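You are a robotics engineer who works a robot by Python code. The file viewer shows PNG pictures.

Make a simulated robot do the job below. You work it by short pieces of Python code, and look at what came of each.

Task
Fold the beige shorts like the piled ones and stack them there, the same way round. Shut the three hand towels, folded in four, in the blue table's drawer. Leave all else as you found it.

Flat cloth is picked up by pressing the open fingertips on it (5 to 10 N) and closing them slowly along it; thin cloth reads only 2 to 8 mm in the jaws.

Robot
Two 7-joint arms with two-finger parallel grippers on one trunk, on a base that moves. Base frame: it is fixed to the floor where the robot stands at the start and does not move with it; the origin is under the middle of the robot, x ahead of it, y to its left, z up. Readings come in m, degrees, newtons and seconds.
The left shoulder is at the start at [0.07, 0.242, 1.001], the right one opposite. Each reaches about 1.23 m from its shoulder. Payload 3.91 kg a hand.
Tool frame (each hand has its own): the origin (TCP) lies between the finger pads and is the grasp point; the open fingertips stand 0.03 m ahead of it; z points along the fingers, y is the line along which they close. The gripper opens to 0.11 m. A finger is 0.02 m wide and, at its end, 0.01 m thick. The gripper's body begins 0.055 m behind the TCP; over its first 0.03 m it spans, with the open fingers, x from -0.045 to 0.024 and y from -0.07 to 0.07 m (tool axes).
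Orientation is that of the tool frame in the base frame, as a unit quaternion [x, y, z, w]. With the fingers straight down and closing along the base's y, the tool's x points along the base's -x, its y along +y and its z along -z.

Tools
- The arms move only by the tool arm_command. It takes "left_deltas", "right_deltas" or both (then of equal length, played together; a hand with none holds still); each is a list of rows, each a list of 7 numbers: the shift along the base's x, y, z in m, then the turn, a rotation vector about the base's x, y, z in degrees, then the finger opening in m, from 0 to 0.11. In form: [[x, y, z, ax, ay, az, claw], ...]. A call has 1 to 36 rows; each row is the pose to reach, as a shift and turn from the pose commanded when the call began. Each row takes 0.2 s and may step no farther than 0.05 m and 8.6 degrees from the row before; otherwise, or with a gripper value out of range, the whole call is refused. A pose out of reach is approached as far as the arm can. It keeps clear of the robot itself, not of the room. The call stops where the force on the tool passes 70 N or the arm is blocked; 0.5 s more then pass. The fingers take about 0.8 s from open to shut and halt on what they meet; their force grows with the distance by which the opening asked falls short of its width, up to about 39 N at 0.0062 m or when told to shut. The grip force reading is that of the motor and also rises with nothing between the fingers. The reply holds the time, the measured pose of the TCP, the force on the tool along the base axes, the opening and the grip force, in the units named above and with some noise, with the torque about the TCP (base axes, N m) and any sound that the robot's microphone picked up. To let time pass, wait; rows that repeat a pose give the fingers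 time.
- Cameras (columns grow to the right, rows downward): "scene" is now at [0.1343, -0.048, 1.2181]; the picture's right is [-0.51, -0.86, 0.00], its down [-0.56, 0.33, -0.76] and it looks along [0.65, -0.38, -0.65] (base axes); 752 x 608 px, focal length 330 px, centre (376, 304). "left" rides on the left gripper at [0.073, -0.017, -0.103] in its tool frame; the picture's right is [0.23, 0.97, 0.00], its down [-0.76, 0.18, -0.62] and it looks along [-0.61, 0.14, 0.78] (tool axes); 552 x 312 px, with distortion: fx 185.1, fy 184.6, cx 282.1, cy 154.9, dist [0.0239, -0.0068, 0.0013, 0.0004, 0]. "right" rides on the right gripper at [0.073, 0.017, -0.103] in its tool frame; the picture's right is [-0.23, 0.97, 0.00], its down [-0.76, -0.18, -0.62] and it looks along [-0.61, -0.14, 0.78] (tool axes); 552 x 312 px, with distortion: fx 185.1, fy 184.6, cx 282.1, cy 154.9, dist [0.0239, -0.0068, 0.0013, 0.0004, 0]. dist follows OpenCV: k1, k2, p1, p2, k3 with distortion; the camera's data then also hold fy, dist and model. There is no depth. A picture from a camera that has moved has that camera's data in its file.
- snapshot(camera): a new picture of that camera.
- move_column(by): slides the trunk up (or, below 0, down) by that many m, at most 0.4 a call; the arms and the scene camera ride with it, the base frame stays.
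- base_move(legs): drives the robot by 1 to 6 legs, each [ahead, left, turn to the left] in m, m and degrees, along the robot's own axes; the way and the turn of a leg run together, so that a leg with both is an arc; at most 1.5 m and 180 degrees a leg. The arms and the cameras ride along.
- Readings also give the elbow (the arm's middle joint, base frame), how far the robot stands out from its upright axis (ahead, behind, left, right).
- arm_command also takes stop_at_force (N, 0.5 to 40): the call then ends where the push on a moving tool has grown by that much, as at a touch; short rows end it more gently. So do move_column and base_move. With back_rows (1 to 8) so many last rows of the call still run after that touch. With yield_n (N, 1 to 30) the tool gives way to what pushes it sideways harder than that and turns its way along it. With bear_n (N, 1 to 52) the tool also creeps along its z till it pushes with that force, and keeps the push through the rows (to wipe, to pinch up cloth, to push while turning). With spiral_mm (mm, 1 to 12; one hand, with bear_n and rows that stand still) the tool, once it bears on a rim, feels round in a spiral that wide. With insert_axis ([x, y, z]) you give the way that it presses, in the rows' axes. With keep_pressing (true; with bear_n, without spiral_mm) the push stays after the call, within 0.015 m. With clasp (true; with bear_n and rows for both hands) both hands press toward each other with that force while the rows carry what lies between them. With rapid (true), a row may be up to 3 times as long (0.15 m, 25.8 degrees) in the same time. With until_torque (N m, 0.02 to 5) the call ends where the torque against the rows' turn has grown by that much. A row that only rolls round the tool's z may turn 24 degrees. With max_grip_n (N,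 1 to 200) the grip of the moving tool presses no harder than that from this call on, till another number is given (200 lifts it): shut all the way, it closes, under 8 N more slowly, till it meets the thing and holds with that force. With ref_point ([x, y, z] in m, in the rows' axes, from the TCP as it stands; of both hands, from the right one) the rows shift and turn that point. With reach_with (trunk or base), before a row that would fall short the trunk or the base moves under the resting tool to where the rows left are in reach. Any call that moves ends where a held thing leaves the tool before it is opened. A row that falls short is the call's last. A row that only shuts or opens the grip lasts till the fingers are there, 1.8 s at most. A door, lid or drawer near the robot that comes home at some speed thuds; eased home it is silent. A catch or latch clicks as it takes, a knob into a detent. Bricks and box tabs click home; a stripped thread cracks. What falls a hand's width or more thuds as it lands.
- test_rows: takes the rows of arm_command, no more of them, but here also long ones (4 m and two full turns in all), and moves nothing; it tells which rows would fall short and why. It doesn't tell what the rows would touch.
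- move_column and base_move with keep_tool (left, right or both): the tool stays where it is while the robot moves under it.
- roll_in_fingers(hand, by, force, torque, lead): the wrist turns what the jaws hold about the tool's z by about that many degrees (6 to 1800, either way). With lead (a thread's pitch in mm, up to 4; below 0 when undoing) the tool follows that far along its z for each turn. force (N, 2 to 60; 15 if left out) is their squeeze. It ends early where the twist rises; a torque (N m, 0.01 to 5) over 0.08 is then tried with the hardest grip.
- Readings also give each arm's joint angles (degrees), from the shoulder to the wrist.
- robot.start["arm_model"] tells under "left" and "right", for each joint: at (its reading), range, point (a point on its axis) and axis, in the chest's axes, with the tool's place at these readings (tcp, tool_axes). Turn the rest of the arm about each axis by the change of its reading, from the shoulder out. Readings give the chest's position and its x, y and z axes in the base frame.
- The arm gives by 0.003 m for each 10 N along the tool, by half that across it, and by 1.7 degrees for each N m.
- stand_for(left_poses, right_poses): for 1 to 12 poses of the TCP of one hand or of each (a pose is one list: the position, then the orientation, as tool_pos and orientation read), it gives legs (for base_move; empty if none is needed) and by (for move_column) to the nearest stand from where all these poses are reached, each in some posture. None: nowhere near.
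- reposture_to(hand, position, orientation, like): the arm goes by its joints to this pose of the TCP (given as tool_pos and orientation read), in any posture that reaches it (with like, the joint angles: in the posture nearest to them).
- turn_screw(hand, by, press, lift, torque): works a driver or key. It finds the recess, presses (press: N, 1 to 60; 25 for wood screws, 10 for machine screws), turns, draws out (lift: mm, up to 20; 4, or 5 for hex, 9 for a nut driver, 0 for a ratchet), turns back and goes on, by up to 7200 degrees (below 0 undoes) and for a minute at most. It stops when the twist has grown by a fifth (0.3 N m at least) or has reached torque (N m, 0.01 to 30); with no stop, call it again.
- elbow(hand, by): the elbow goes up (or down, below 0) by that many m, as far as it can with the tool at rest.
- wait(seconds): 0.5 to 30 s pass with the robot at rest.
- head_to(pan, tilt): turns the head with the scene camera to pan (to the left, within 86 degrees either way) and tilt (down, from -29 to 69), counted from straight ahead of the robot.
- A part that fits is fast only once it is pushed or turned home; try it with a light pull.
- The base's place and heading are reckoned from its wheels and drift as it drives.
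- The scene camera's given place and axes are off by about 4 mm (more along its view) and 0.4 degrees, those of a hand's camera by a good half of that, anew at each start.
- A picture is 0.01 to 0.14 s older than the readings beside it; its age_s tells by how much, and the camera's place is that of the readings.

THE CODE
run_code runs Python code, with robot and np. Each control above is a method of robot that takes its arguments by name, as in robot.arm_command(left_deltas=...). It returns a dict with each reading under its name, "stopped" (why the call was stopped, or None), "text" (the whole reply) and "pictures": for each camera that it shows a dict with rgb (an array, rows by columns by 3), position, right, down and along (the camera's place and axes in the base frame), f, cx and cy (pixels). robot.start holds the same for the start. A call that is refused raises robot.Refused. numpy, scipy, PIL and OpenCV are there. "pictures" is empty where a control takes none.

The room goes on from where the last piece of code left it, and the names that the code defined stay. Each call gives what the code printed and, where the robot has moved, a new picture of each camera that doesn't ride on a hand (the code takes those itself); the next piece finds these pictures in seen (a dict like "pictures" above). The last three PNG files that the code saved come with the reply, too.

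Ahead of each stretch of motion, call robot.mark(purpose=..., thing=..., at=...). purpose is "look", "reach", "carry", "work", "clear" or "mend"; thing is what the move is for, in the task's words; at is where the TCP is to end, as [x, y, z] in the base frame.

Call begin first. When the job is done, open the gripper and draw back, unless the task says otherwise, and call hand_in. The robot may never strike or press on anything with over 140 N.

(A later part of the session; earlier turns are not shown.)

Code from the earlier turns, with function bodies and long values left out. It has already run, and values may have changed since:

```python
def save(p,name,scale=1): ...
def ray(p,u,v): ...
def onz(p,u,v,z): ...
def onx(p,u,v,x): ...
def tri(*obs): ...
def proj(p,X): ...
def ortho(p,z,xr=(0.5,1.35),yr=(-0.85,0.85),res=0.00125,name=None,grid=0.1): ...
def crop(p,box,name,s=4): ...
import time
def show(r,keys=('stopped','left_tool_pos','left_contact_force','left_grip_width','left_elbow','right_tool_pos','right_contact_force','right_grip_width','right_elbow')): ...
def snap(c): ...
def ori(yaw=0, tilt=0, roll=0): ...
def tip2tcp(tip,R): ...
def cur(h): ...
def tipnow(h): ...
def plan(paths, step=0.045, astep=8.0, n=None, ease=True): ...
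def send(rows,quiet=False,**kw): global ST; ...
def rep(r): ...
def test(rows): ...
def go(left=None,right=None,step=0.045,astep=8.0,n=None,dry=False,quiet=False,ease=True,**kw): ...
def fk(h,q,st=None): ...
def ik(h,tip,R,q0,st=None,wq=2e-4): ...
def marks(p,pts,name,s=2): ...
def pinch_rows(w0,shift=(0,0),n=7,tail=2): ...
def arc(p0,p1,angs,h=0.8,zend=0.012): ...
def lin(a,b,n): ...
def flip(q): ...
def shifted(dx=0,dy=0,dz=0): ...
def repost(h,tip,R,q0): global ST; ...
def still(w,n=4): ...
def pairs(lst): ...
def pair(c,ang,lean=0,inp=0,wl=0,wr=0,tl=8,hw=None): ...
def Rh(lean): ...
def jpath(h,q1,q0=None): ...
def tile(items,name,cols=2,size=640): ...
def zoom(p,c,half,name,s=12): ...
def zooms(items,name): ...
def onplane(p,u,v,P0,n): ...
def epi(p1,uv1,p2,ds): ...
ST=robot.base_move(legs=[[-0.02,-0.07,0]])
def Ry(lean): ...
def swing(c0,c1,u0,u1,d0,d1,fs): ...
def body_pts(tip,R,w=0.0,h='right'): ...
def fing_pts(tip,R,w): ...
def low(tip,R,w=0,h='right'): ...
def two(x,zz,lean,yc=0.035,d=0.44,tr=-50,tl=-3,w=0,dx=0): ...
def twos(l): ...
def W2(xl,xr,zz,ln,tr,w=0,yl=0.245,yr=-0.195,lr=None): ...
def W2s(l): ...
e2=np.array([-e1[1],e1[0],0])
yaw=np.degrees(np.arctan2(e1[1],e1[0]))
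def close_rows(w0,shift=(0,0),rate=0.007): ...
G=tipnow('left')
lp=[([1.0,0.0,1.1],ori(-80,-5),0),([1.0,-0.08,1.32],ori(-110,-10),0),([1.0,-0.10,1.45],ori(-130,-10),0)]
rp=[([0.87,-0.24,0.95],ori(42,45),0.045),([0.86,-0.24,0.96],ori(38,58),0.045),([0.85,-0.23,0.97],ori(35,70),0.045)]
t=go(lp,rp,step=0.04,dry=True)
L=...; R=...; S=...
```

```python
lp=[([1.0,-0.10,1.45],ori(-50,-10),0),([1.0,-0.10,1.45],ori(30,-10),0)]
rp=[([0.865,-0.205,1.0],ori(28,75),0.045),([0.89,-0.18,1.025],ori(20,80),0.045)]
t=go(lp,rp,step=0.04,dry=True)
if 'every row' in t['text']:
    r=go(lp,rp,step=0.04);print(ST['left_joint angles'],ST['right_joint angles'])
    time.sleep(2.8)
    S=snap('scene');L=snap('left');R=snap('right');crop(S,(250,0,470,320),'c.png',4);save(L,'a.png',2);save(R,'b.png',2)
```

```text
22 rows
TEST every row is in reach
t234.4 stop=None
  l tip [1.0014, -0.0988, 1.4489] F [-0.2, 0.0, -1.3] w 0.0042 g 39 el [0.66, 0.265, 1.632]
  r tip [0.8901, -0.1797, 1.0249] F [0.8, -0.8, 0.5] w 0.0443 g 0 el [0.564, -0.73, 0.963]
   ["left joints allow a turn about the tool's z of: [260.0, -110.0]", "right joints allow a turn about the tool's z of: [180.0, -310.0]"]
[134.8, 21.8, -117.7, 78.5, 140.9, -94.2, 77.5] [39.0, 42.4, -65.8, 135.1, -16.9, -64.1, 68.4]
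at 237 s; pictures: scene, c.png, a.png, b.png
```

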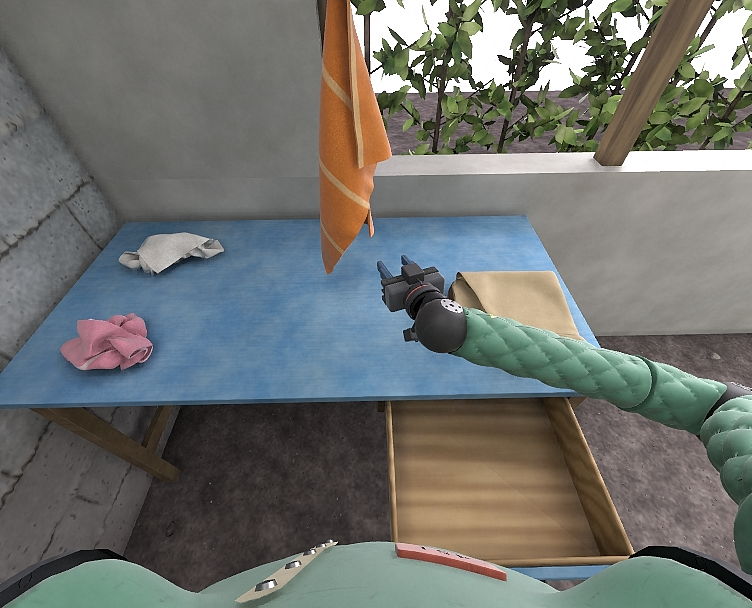

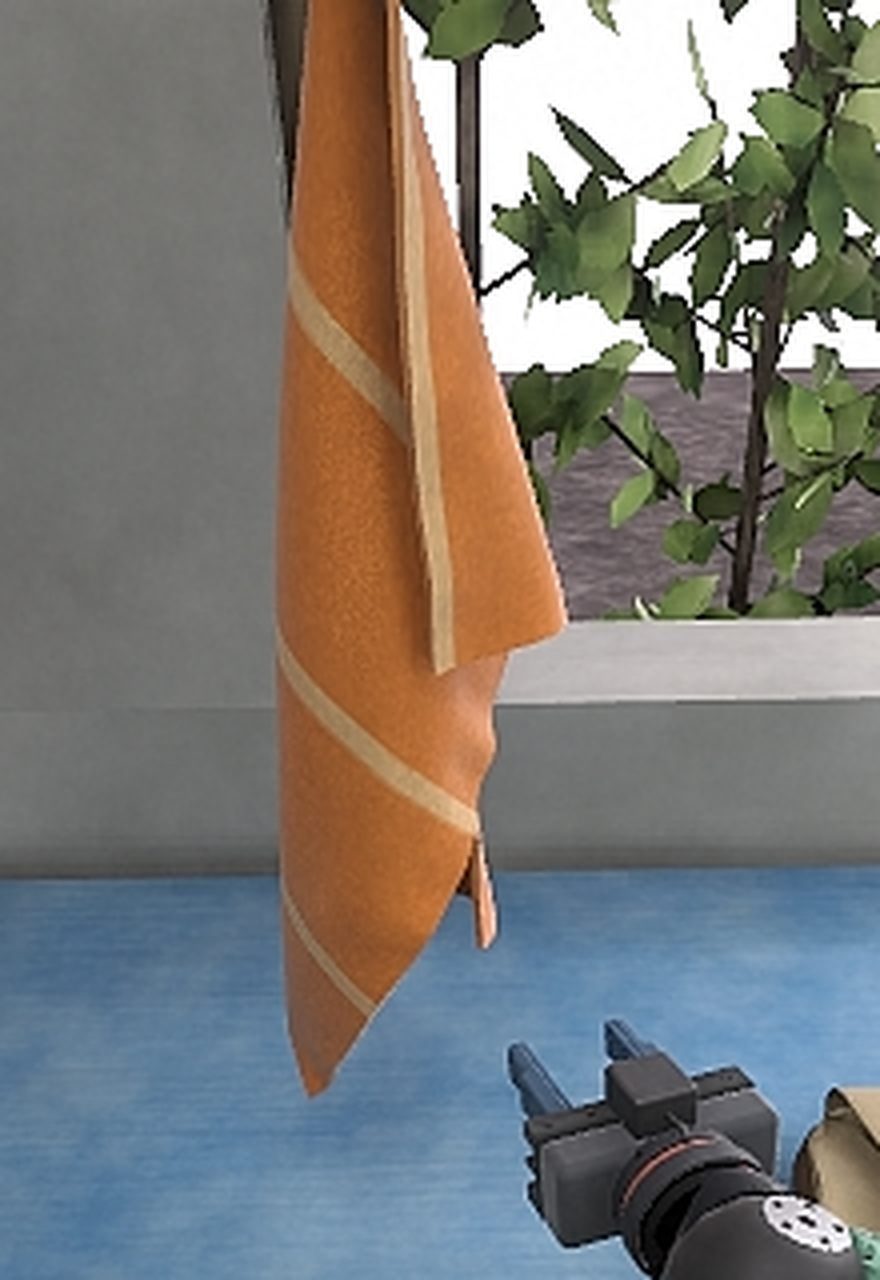

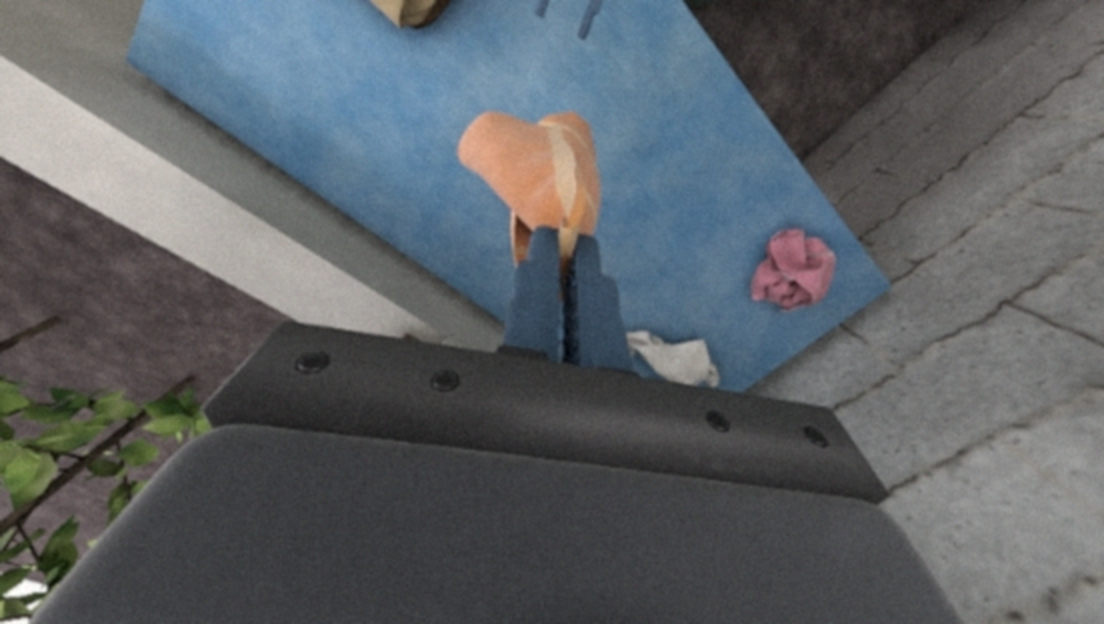

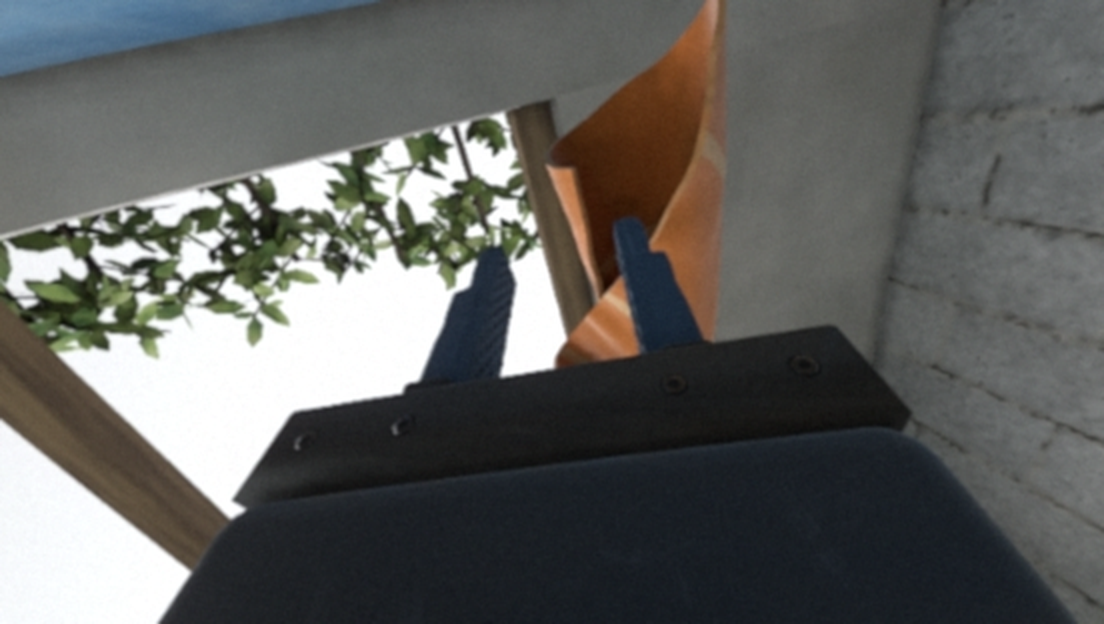

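```python
S=snap('scene');R=snap('right')
zooms([(S,(368,225),25),(R,(290,100),45)],'a.png')
```

```text
at 237 s; pictures: a.png
```

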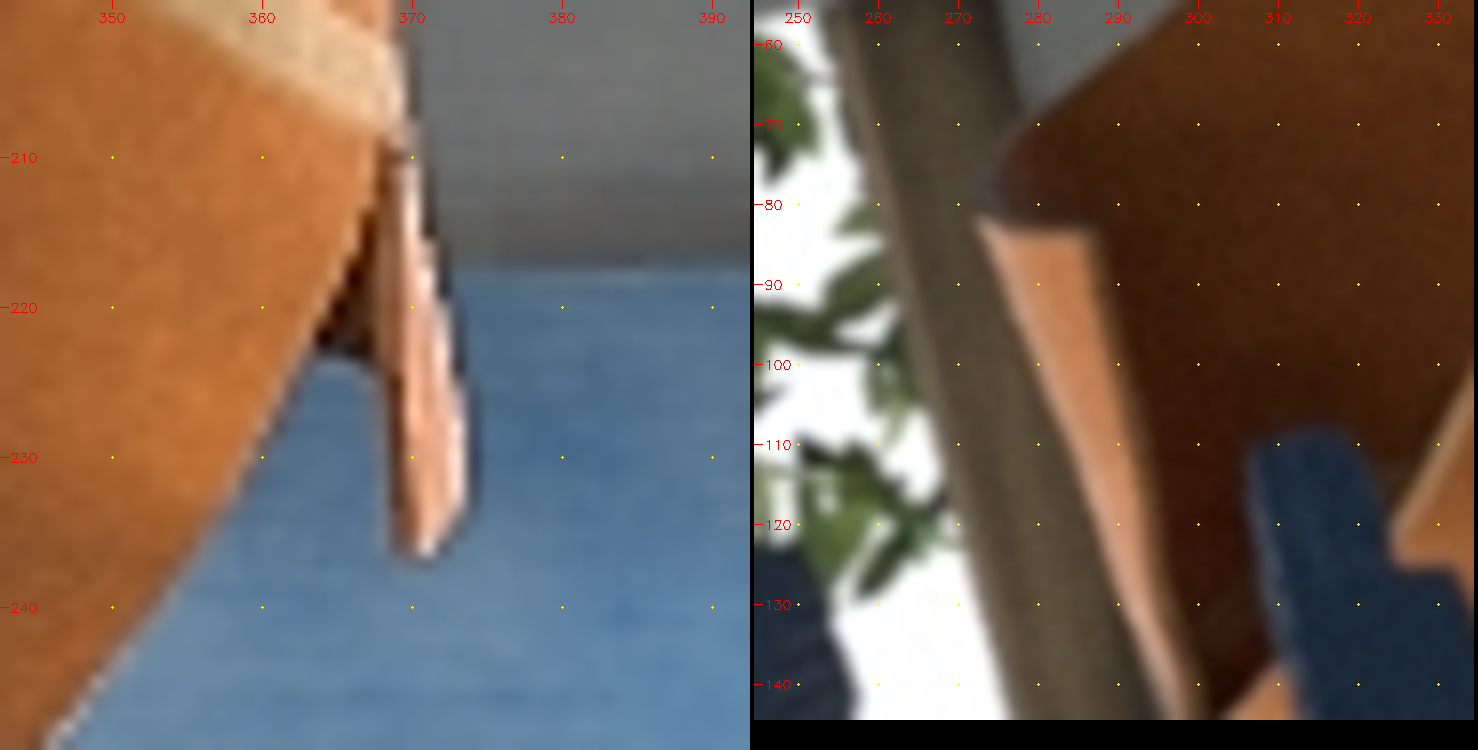

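```python
K,e=tri((S,369.5,237),(R,287,83));print(K,e)
print(tri((S,373.5,232),(R,273,81)));print('far',tri((S,364,223),(R,281,68)))
print('diag',tri((S,328.5,274.5),(R,357,-2)))
```

```text
[ 0.9947 -0.133   1.0072] [0.0024, 0.0024]
(array([ 1.0207, -0.1432,  1.0027]), [0.0034, 0.0034])
far (array([ 1.0706, -0.1156,  0.9929]), [0.0005, 0.0005])
diag (array([ 0.9571, -0.0395,  0.9345]), [0.0152, 0.0152])
at 237 s; pictures: none, as the robot has not moved
```

```python
print(ik('right',[1.019,-0.138,1.014],ori(8,72),np.array(ST['right_joint angles'])))
robot.mark(purpose='reach',thing='hand towels',at=[0.99,-0.142,1.022])
r=go(right=[([0.965,-0.146,1.028],ori(8,72),0.04),([1.018,-0.138,1.012],ori(8,72),0.04)],step=0.022)
S=snap('scene');R=snap('right');save(R,'b.png',2)
p,Rr=cur('right')
for d in (0,0.01,0.02): print(d,[proj(R,p+Rr.apply([x,0,0.03-d])).round(0) for x in (0.01,0,-0.01)])
zooms([(S,(368,225),37),(R,(280,125),45)],'a.png')
```

```text
(array([ 46.,  29., -64., 118.,  -8., -74.,  66.]), 0.0, array([ 0.65, -0.62,  0.96]))
t239.1 stop=None
  l tip [1.0015, -0.0978, 1.4489] F [0.1, 0.1, -1.5] w 0.0042 g 39 el [0.659, 0.266, 1.632]
  r tip [1.0185, -0.1382, 1.0121] F [0.7, -0.7, 0.2] w 0.0413 g 0 el [0.649, -0.625, 0.954]
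   ["right joints allow a turn about the tool's z of: [130.0, -310.0]"]
0 [array([279., 115.]), array([282., 126.]), array([285., 136.])]
0.01 [array([279., 121.]), array([282., 133.]), array([285., 143.])]
0.02 [array([279., 128.]), array([282., 140.]), array([285., 151.])]
at 239 s; pictures: scene, b.png, a.png
```

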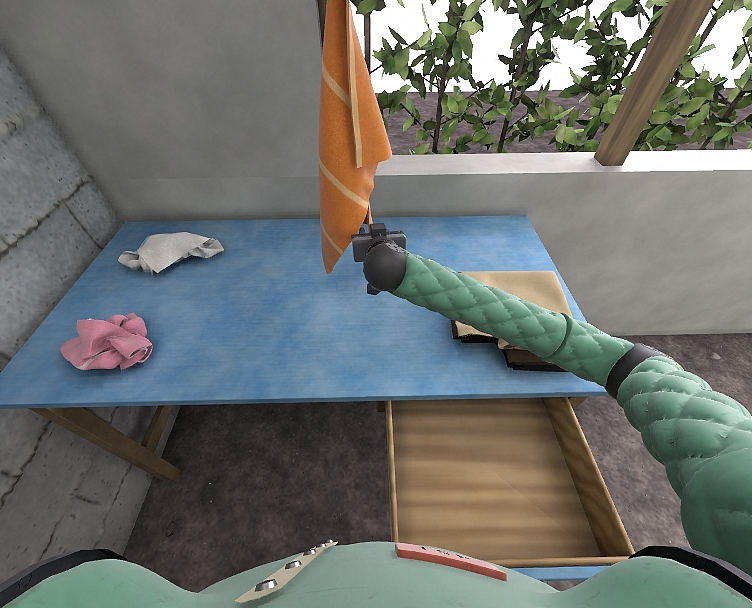

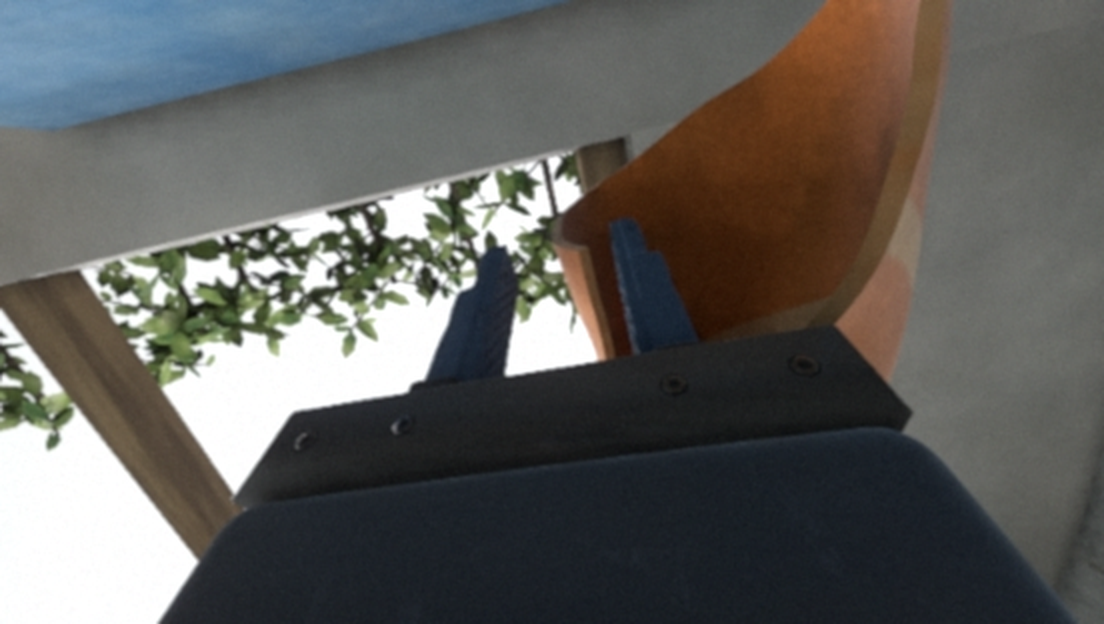

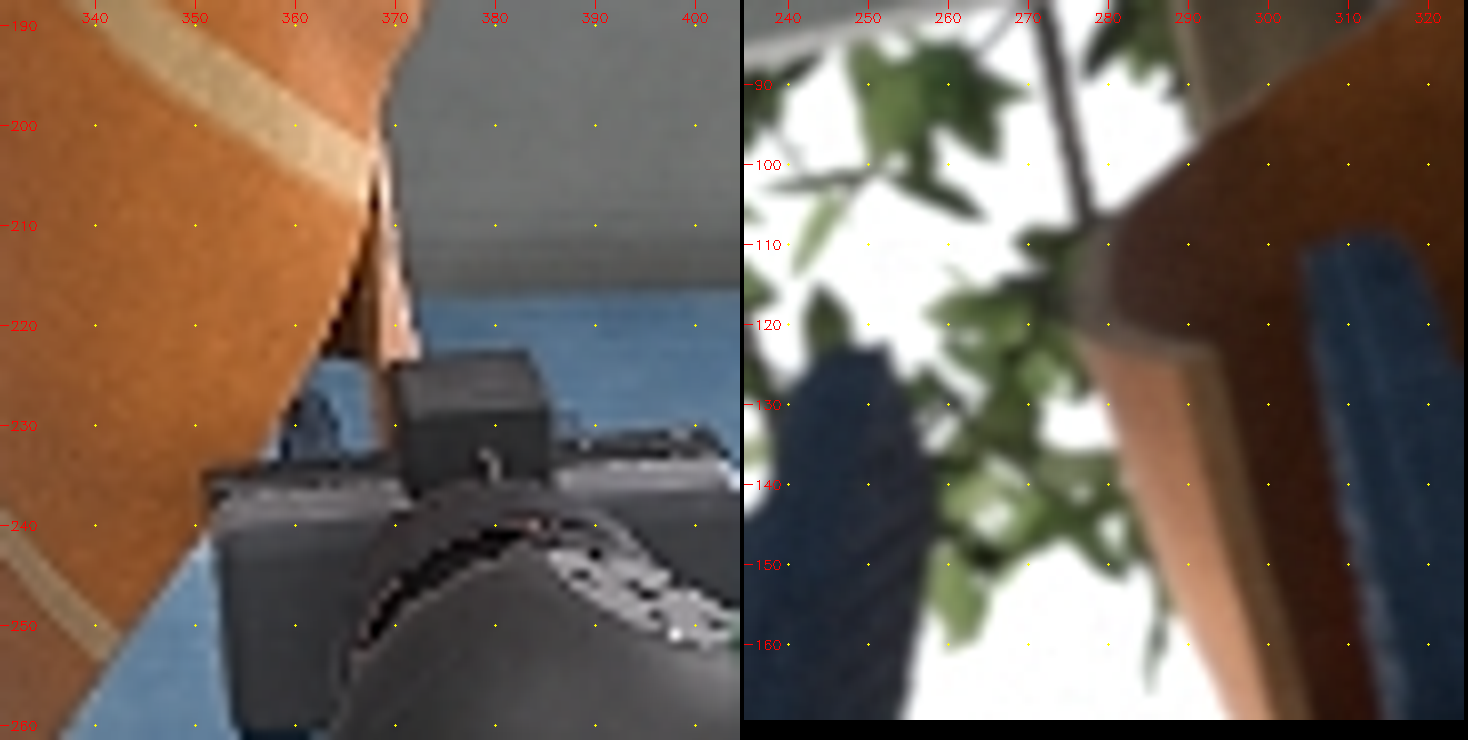

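```python
r=send({'right':still(0.0,1)})
if r['right_grip_width']>0.0015:
    pl,pr=tipnow('left'),tipnow('right');fs=[0.25,0.5,0.75,1.0]
    sw=swing((pl+pr)/2,[0.80,0.03,1.14],pl-pr,[0,1,0],np.linalg.norm(pl-pr),0.452,fs)
    lp=[(s[0],ori(30-120*f,-10+10*f),0) for s,f in zip(sw,fs)]
    rp=[(s[1],ori(8+82*f,72-75*f),0) for s,f in zip(sw,fs)]
    t=go(lp,rp,step=0.04,dry=True)
    if 'every row' in t['text']:
        robot.mark(purpose='work',thing='hand towels',at=[0.80,-0.2,1.17])
        r=go(lp,rp,step=0.04);print(ST['left_joint angles'],ST['right_joint angles'])
        time.sleep(1.0)
        S=snap('scene');L=snap('left');R=snap('right');crop(S,(120,100,480,380),'c.png',3);save(L,'a.png',2);save(R,'b.png',2)
```

```text
t240.8 stop=None
  l tip [1.0014, -0.0977, 1.449] F [-0.2, 0.1, -1.3] w 0.0042 g 39 el [0.659, 0.266, 1.632]
  r tip [1.0187, -0.1383, 1.0123] F [0.5, -0.6, 0.2] w 0.0030 g 39 el [0.649, -0.625, 0.954]
   ["right joints allow a turn about the tool's z of: [130.0, -310.0]"]
17 rows
TEST every row is in reach
t245.4 stop=None
  l tip [0.7996, 0.2556, 1.1408] F [0.0, 0.1, -0.5] w 0.0042 g 39 el [0.435, 0.608, 1.365]
  r tip [0.7998, -0.1942, 1.1399] F [-0.1, 0.1, -0.1] w 0.0029 g 39 el [0.745, -0.678, 1.284]
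   ["left joints allow a turn about the tool's z of: [130.0, -210.0]", "right joints allow a turn about the tool's z of: [170.0, -170.0]"]
[124.2, 74.8, -117.6, 126.3, 100.1, -89.1, -40.8] [89.3, 36.1, -79.1, 124.6, 95.2, -101.7, -1.0]
at 246 s; pictures: scene, c.png, a.png, b.png
```

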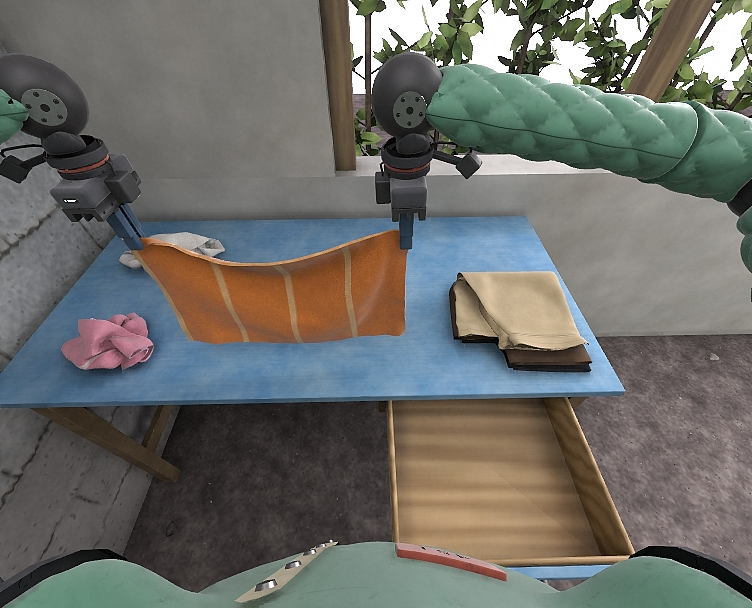

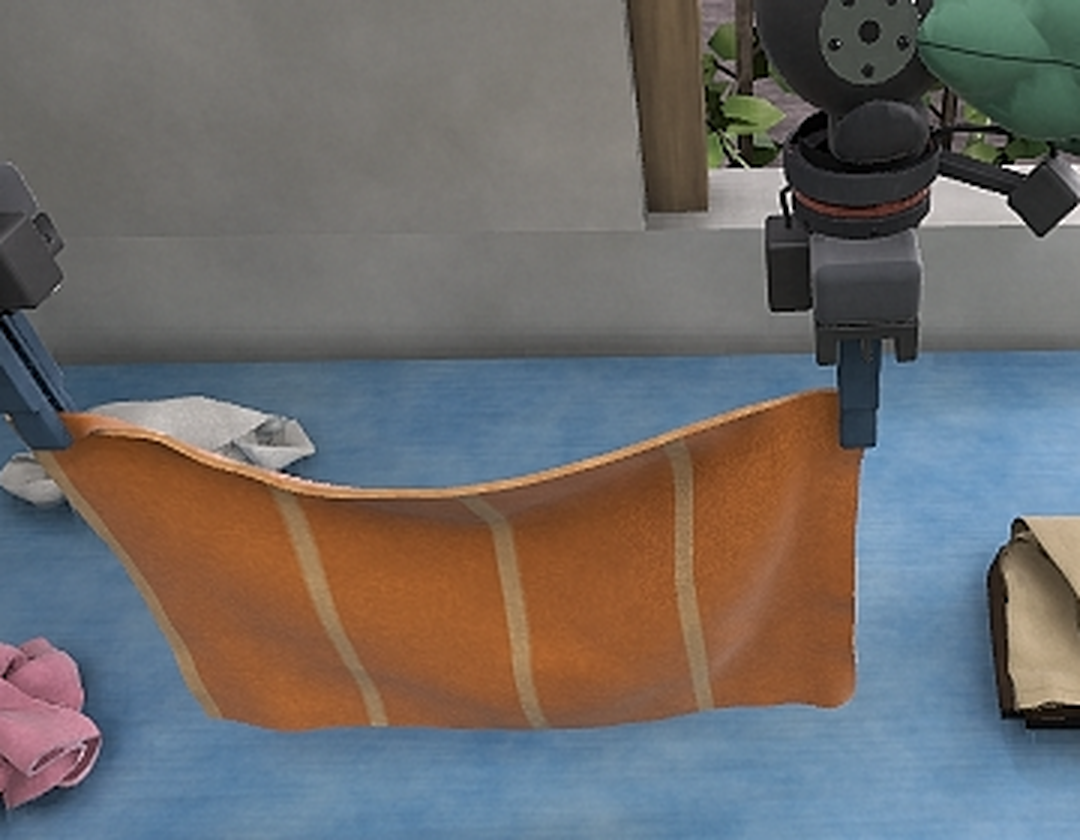

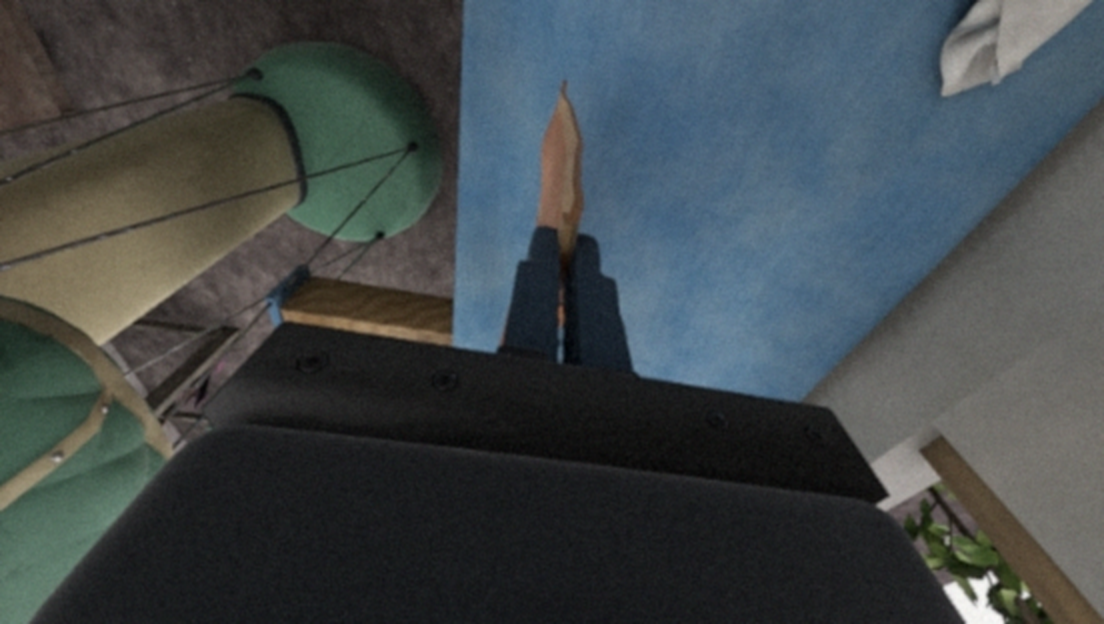

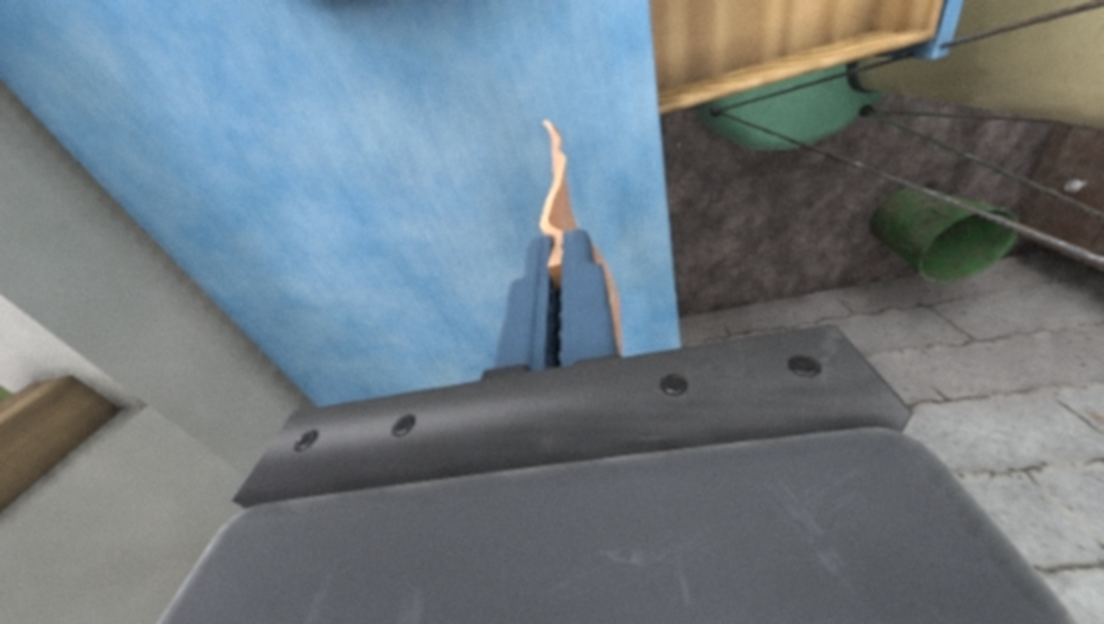

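```python
def T2(x,zz,lean,yc=0.03,d=0.47,tl=0,tr=-8,w=0,dx=0,dz=0):
    return ([x+dx,yc+d/2,zz+dz],Ry(lean)*ori(-90,tl),w),([x-dx,yc-d/2,zz-dz],Ry(lean)*ori(90,tr),w)
def T2s(l): a=[T2(*x) for x in l];return [i[0] for i in a],[i[1] for i in a]
r=go(*T2s([(0.805,1.10,0,0.03,0.468)]),step=0.02)
S=snap('scene');crop(S,(120,130,480,410),'c.png',3)
```

```text
t250.3 stop=None
  l tip [0.8056, 0.2628, 1.0994] F [0.2, -0.4, -0.6] w 0.0042 g 39 el [0.436, 0.609, 1.352]
  r tip [0.8052, -0.2055, 1.0999] F [0.3, 0.4, 0.0] w 0.0029 g 39 el [0.746, -0.675, 1.296]
   ["left joints allow a turn about the tool's z of: [130.0, -210.0]", "right joints allow a turn about the tool's z of: [170.0, -170.0]"]
at 250 s; pictures: scene, c.png
```

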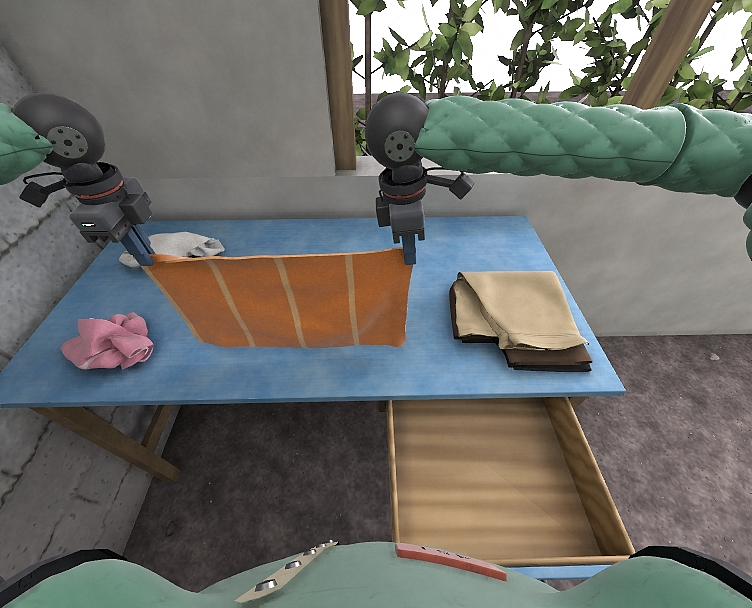

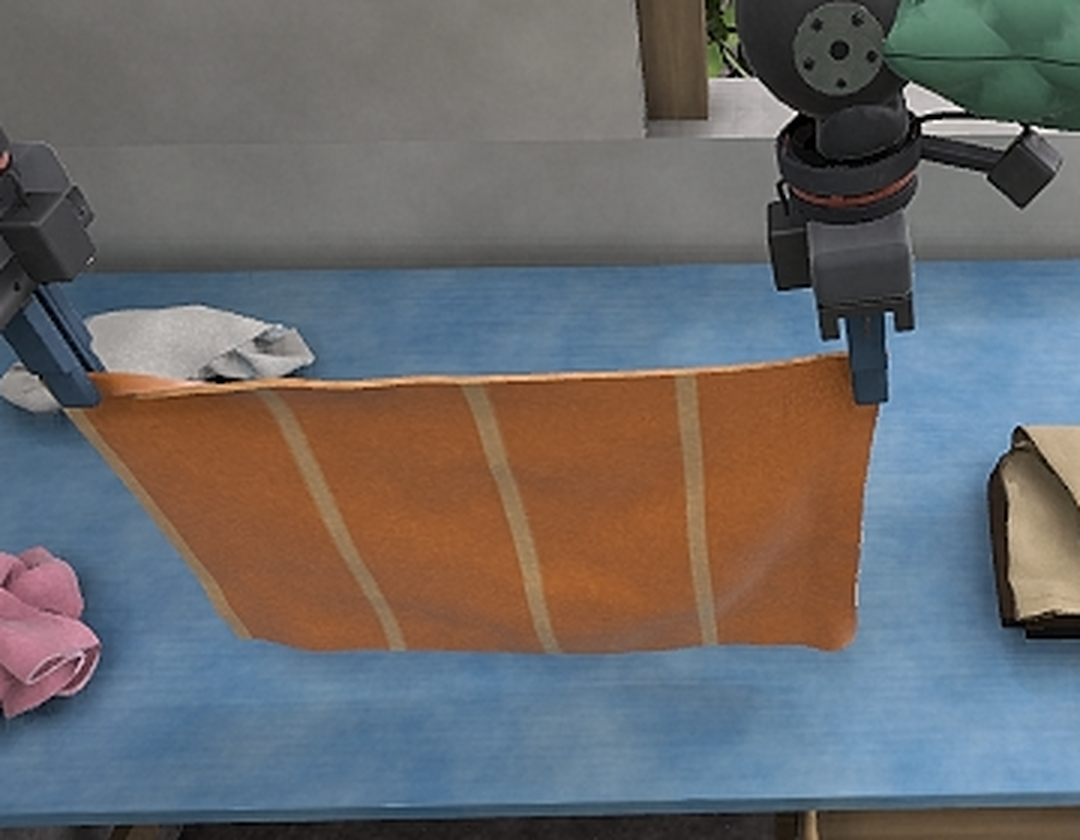

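```python
r=go(*T2s([(0.84,1.072,-3,0.03,0.468),(0.91,1.035,-5,0.03,0.468),(0.985,0.98,-5,0.03,0.468),(1.06,0.932,0,0.03,0.468)]),step=0.025)
S=snap('scene');ortho(S,0.803,xr=(0.72,1.15),yr=(-0.35,0.38),res=0.0006,name='a.png',grid=0.05)
```

```text
t254.2 stop=None
  l tip [1.0596, 0.2638, 0.9326] F [0.0, -0.4, -0.4] w 0.0042 g 39 el [0.643, 0.496, 1.339]
  r tip [1.0595, -0.2037, 0.9321] F [-0.4, 0.1, 0.1] w 0.0029 g 38 el [0.783, -0.596, 1.22]
   ["left joints allow a turn about the tool's z of: [110.0, -230.0]", "right joints allow a turn about the tool's z of: [200.0, -140.0]"]
at 254 s; pictures: scene, a.png
```

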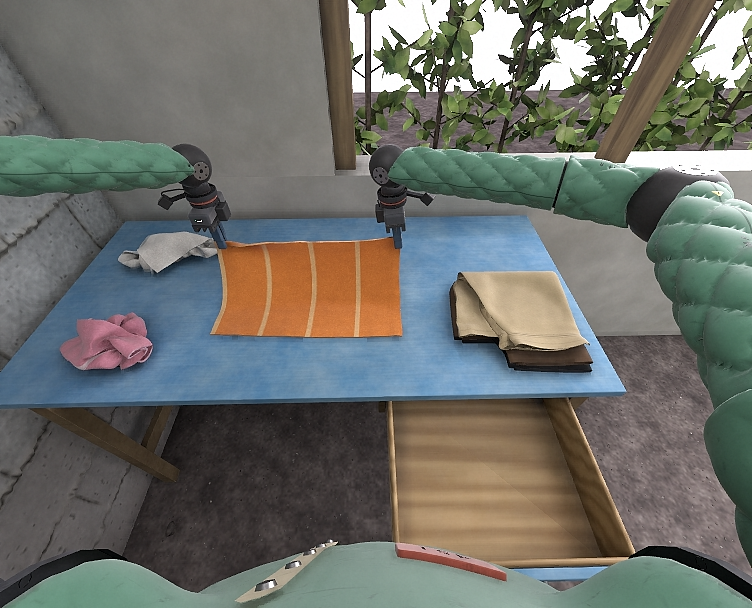

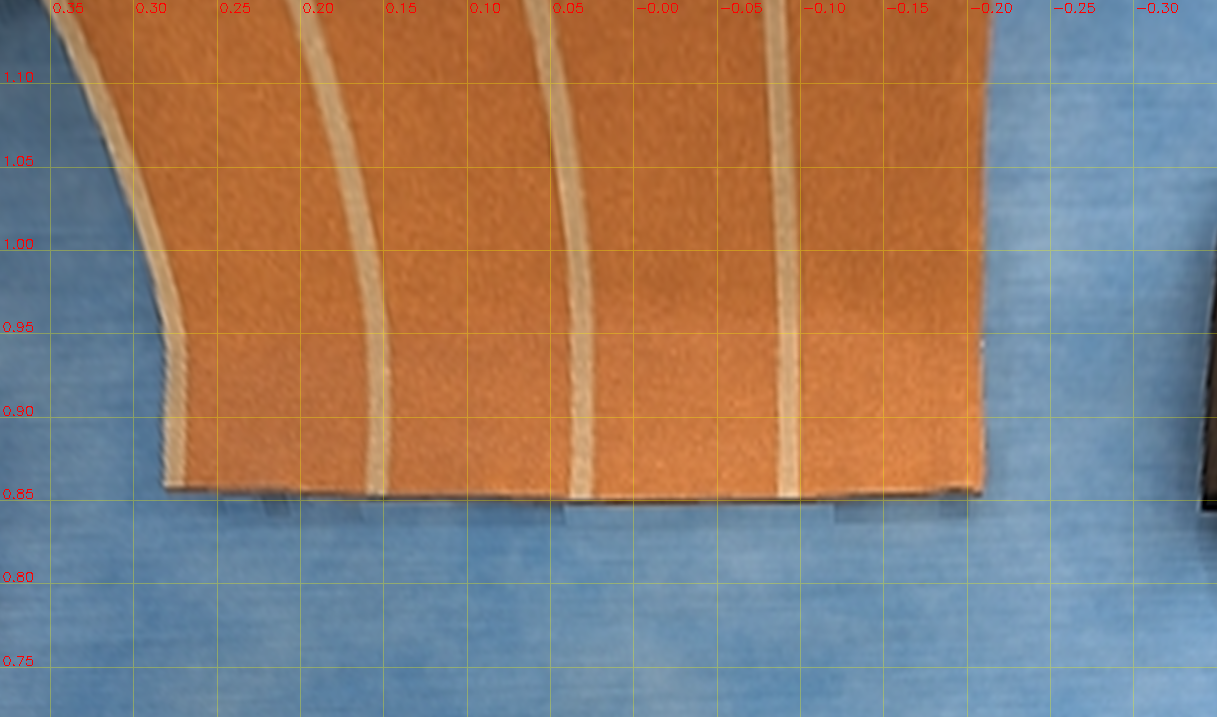

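```python
def fold_back(xe,yc,d,gl,gr,dxe=0.0,x0=None):
    # xe: free edge x (mean), dxe: half difference left-right; gl,gr: cloth beyond the fingertips
    xl=xe+dxe+gl+0.003;xr=xe-dxe+gr+0.003;xm=(xl+xr)/2;dx=(xl-xr)/2
    return T2s([(xm+0.115,0.925,15,yc,d,0,-8,0,dx/2),(xm+0.057,0.873,32,yc,d,0,-6,0,dx),(xm,0.826,45,yc,d,0,-4,0,dx)]),xm,dx
pp,xm,dx=fold_back(0.853,0.034,0.468,0.03,0.022)
t=go(*pp,step=0.022,dry=True)
if 'every row' in t['text']:
    r=go(*pp,step=0.022)
    S=snap('scene');ortho(S,0.808,xr=(0.72,1.15),yr=(-0.35,0.38),res=0.0006,name='a.png',grid=0.05)
```

```text
10 rows
TEST every row is in reach
t257.3 stop=None
  l tip [0.8864, 0.268, 0.8253] F [0.1, 1.8, 0.1] w 0.0043 g 39 el [0.457, 0.606, 1.24]
  r tip [0.8784, -0.2001, 0.8259] F [0.1, -0.2, 0.0] w 0.0029 g 39 el [0.727, -0.667, 1.132]
   ["left joints allow a turn about the tool's z of: [180.0, -190.0]", "right joints allow a turn about the tool's z of: [240.0, -220.0]"]
at 257 s; pictures: scene, a.png
```

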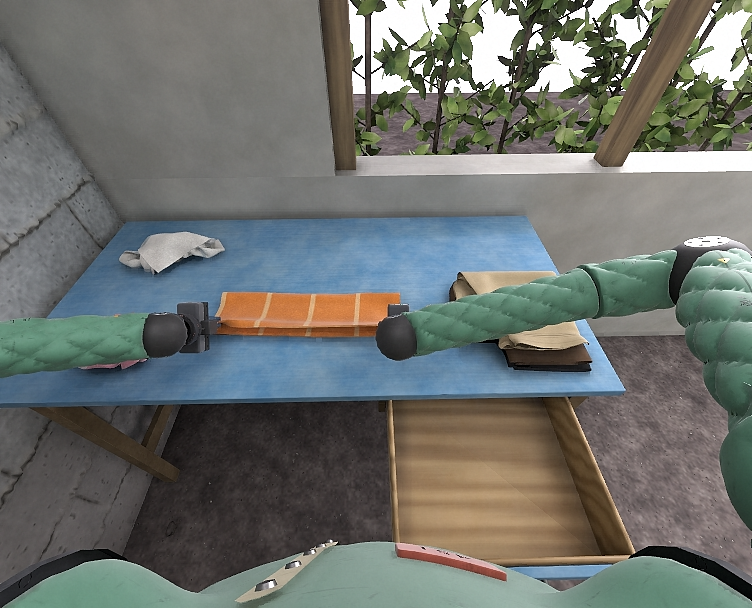

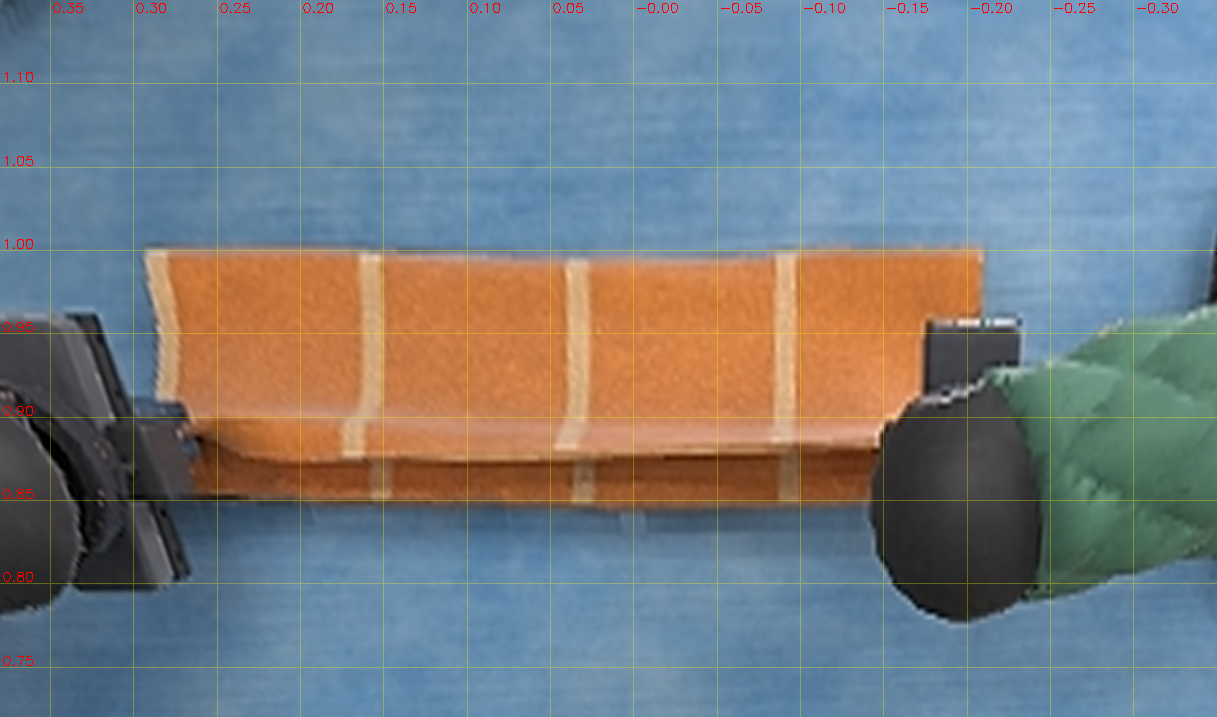

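```python
def release_edge(xm,dx,yc,d):
    robot.mark(purpose='clear',thing='hand towels',at=[0.9,0.1,0.95])
    go(*T2s([(xm-0.006,0.828,45,yc,d,0,-4,0.02,dx)]),n=3,quiet=True)
    l1,r1=T2(xm-0.033,0.846,45,yc,d+0.015,0,-4,0.03,dx)
    lp=[l1,([xm-0.04,yc+0.2,0.90],Ry(25)*ori(-65,0),0.05),([0.90,yc+0.03,0.92],ori(-5,0),0.085)]
    rp=[r1,([xm-0.03,yc-0.28,0.92],Ry(25)*ori(80,0),0.04),([0.95,-0.36,1.06],ori(45,10),0.04)]
    t=go(lp,rp,step=0.035,dry=True)
    if 'every row' in t['text']: return go(lp,rp,step=0.035)
release_edge(xm,dx,0.034,0.468)
S=snap('scene');ortho(S,0.808,xr=(0.72,1.15),yr=(-0.35,0.38),res=0.0006,name='a.png',grid=0.05)
L=snap('left');ortho(L,0.808,xr=(0.72,1.15),yr=(-0.35,0.38),res=0.0006,name='b.png',grid=0.05)
```

```text
14 rows
TEST every row is in reach
t262.4 stop=None
  l tip [0.8997, 0.0644, 0.9197] F [0.3, 0.0, -0.5] w 0.0853 g 0 el [0.654, 0.489, 1.266]
  r tip [0.9504, -0.3596, 1.0587] F [0.4, -0.2, 0.2] w 0.0389 g 0 el [0.637, -0.803, 1.25]
   ["left joints allow a turn about the tool's z of: [230.0, -110.0]", "right joints allow a turn about the tool's z of: [150.0, -180.0]"]
at 262 s; pictures: scene, a.png, b.png
```

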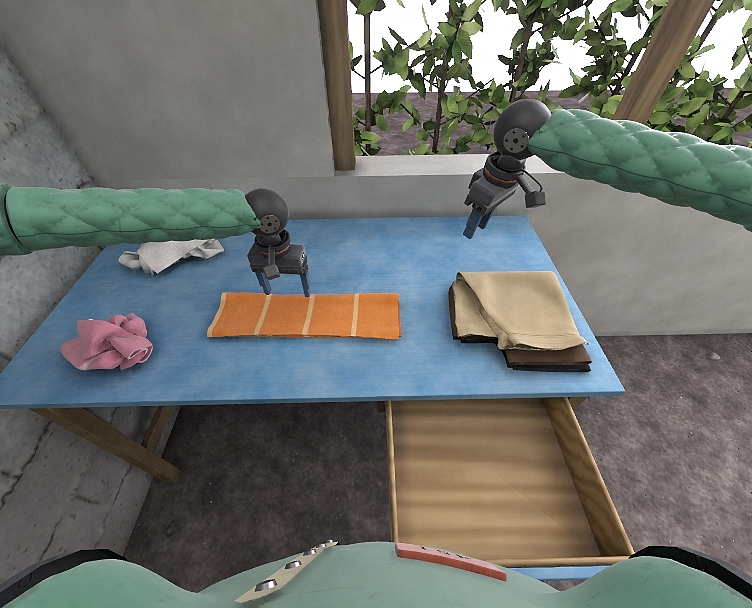

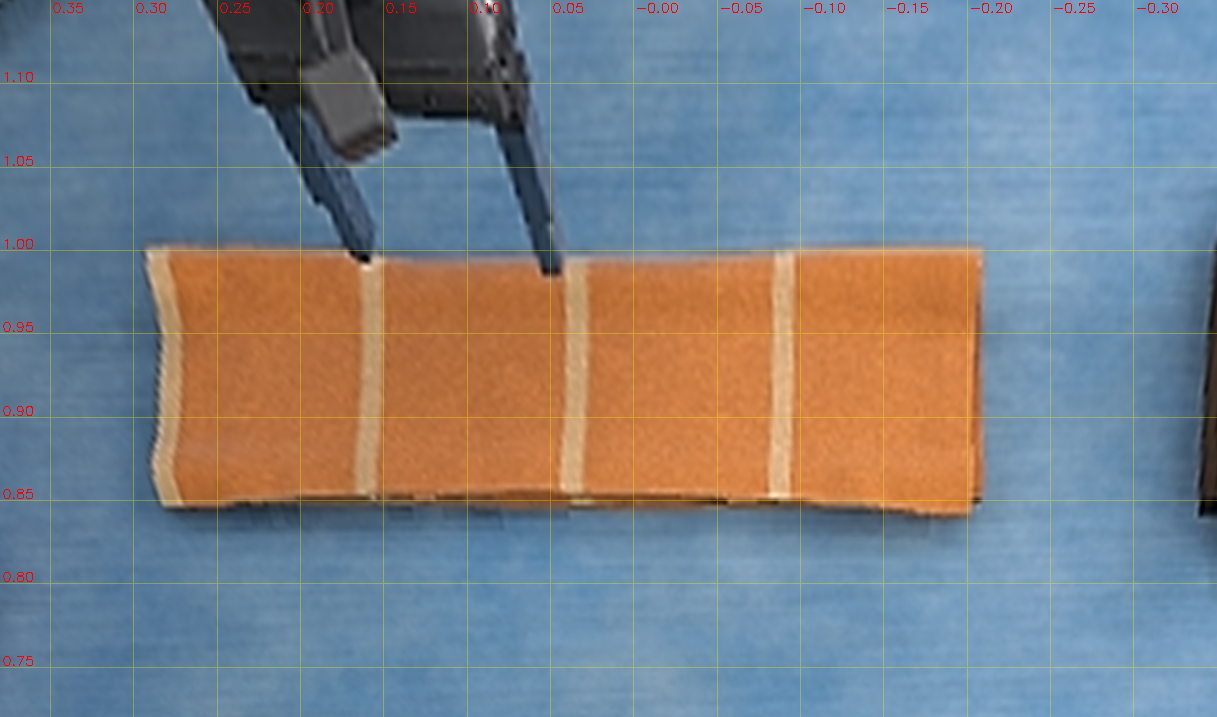

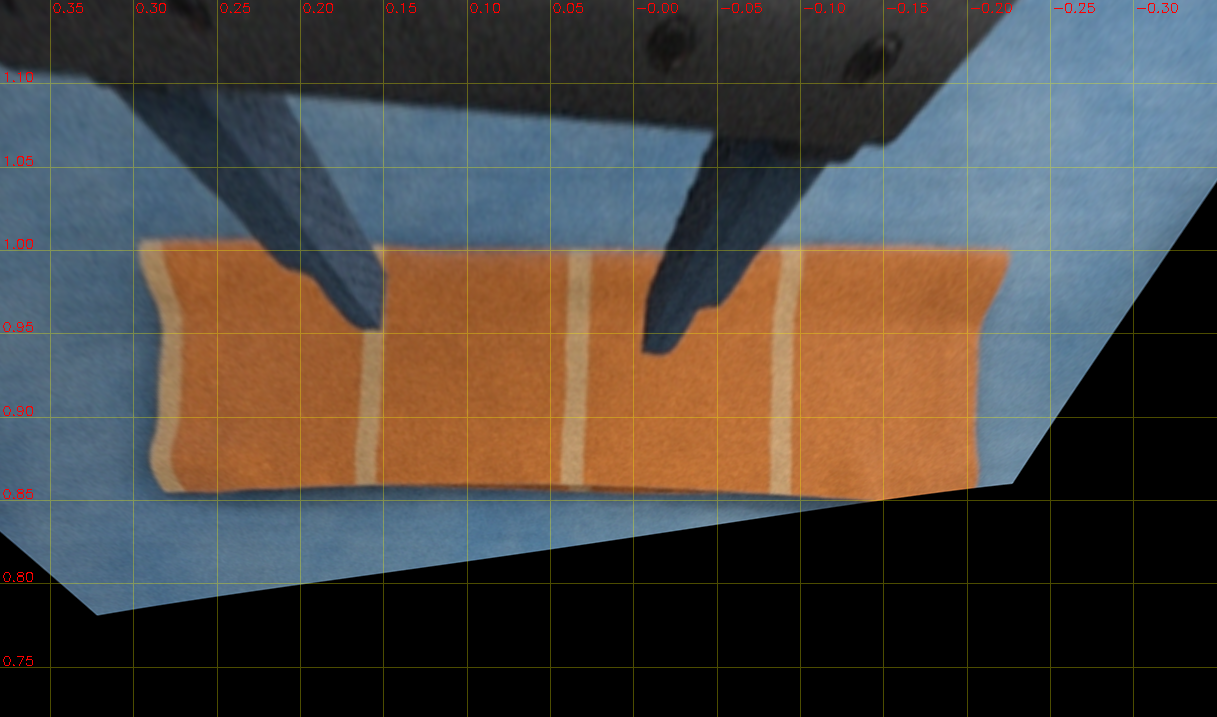

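```python
robot.mark(purpose='reach',thing='hand towels',at=[0.925,0.038,0.837])
r=go(left=[([0.92,0.042,0.86],ori(0,0),0.09),([0.925,0.038,0.812],ori(0,0),0.09)],step=0.035,quiet=True)
r=send({'left':still(0.09,4)},bear_n=9)
robot.mark(purpose='work',thing='hand towels',at=[0.927,0.038,0.837])
r=send({'left':close_rows(0.09,(0.003,0),0.007)},bear_n=9)
S=snap('scene');ortho(S,0.808,xr=(0.72,1.15),yr=(-0.35,0.38),res=0.0006,name='a.png',grid=0.05)
L=snap('left');save(L,'b.png',2)
```

```text
t264.7 stop=None
  l tip [0.9252, 0.0377, 0.8063] F [-1.7, -0.2, 8.2] w 0.0892 g 0 el [0.689, 0.447, 1.212]
  r tip [0.95, -0.3597, 1.0589] F [0.2, -0.3, 0.3] w 0.0389 g 0 el [0.637, -0.802, 1.249]
   ["left joints allow a turn about the tool's z of: [230.0, -110.0]"]
t268.1 stop=None
  l tip [0.9286, 0.0378, 0.8059] F [-2.3, 0.0, 9.9] w 0.0087 g 23 el [0.69, 0.446, 1.211]
  r tip [0.9503, -0.3597, 1.0588] F [0.3, -0.2, 0.2] w 0.0389 g 0 el [0.637, -0.802, 1.249]
   ["left joints allow a turn about the tool's z of: [230.0, -110.0]"]
at 268 s; pictures: scene, a.png, b.png
```

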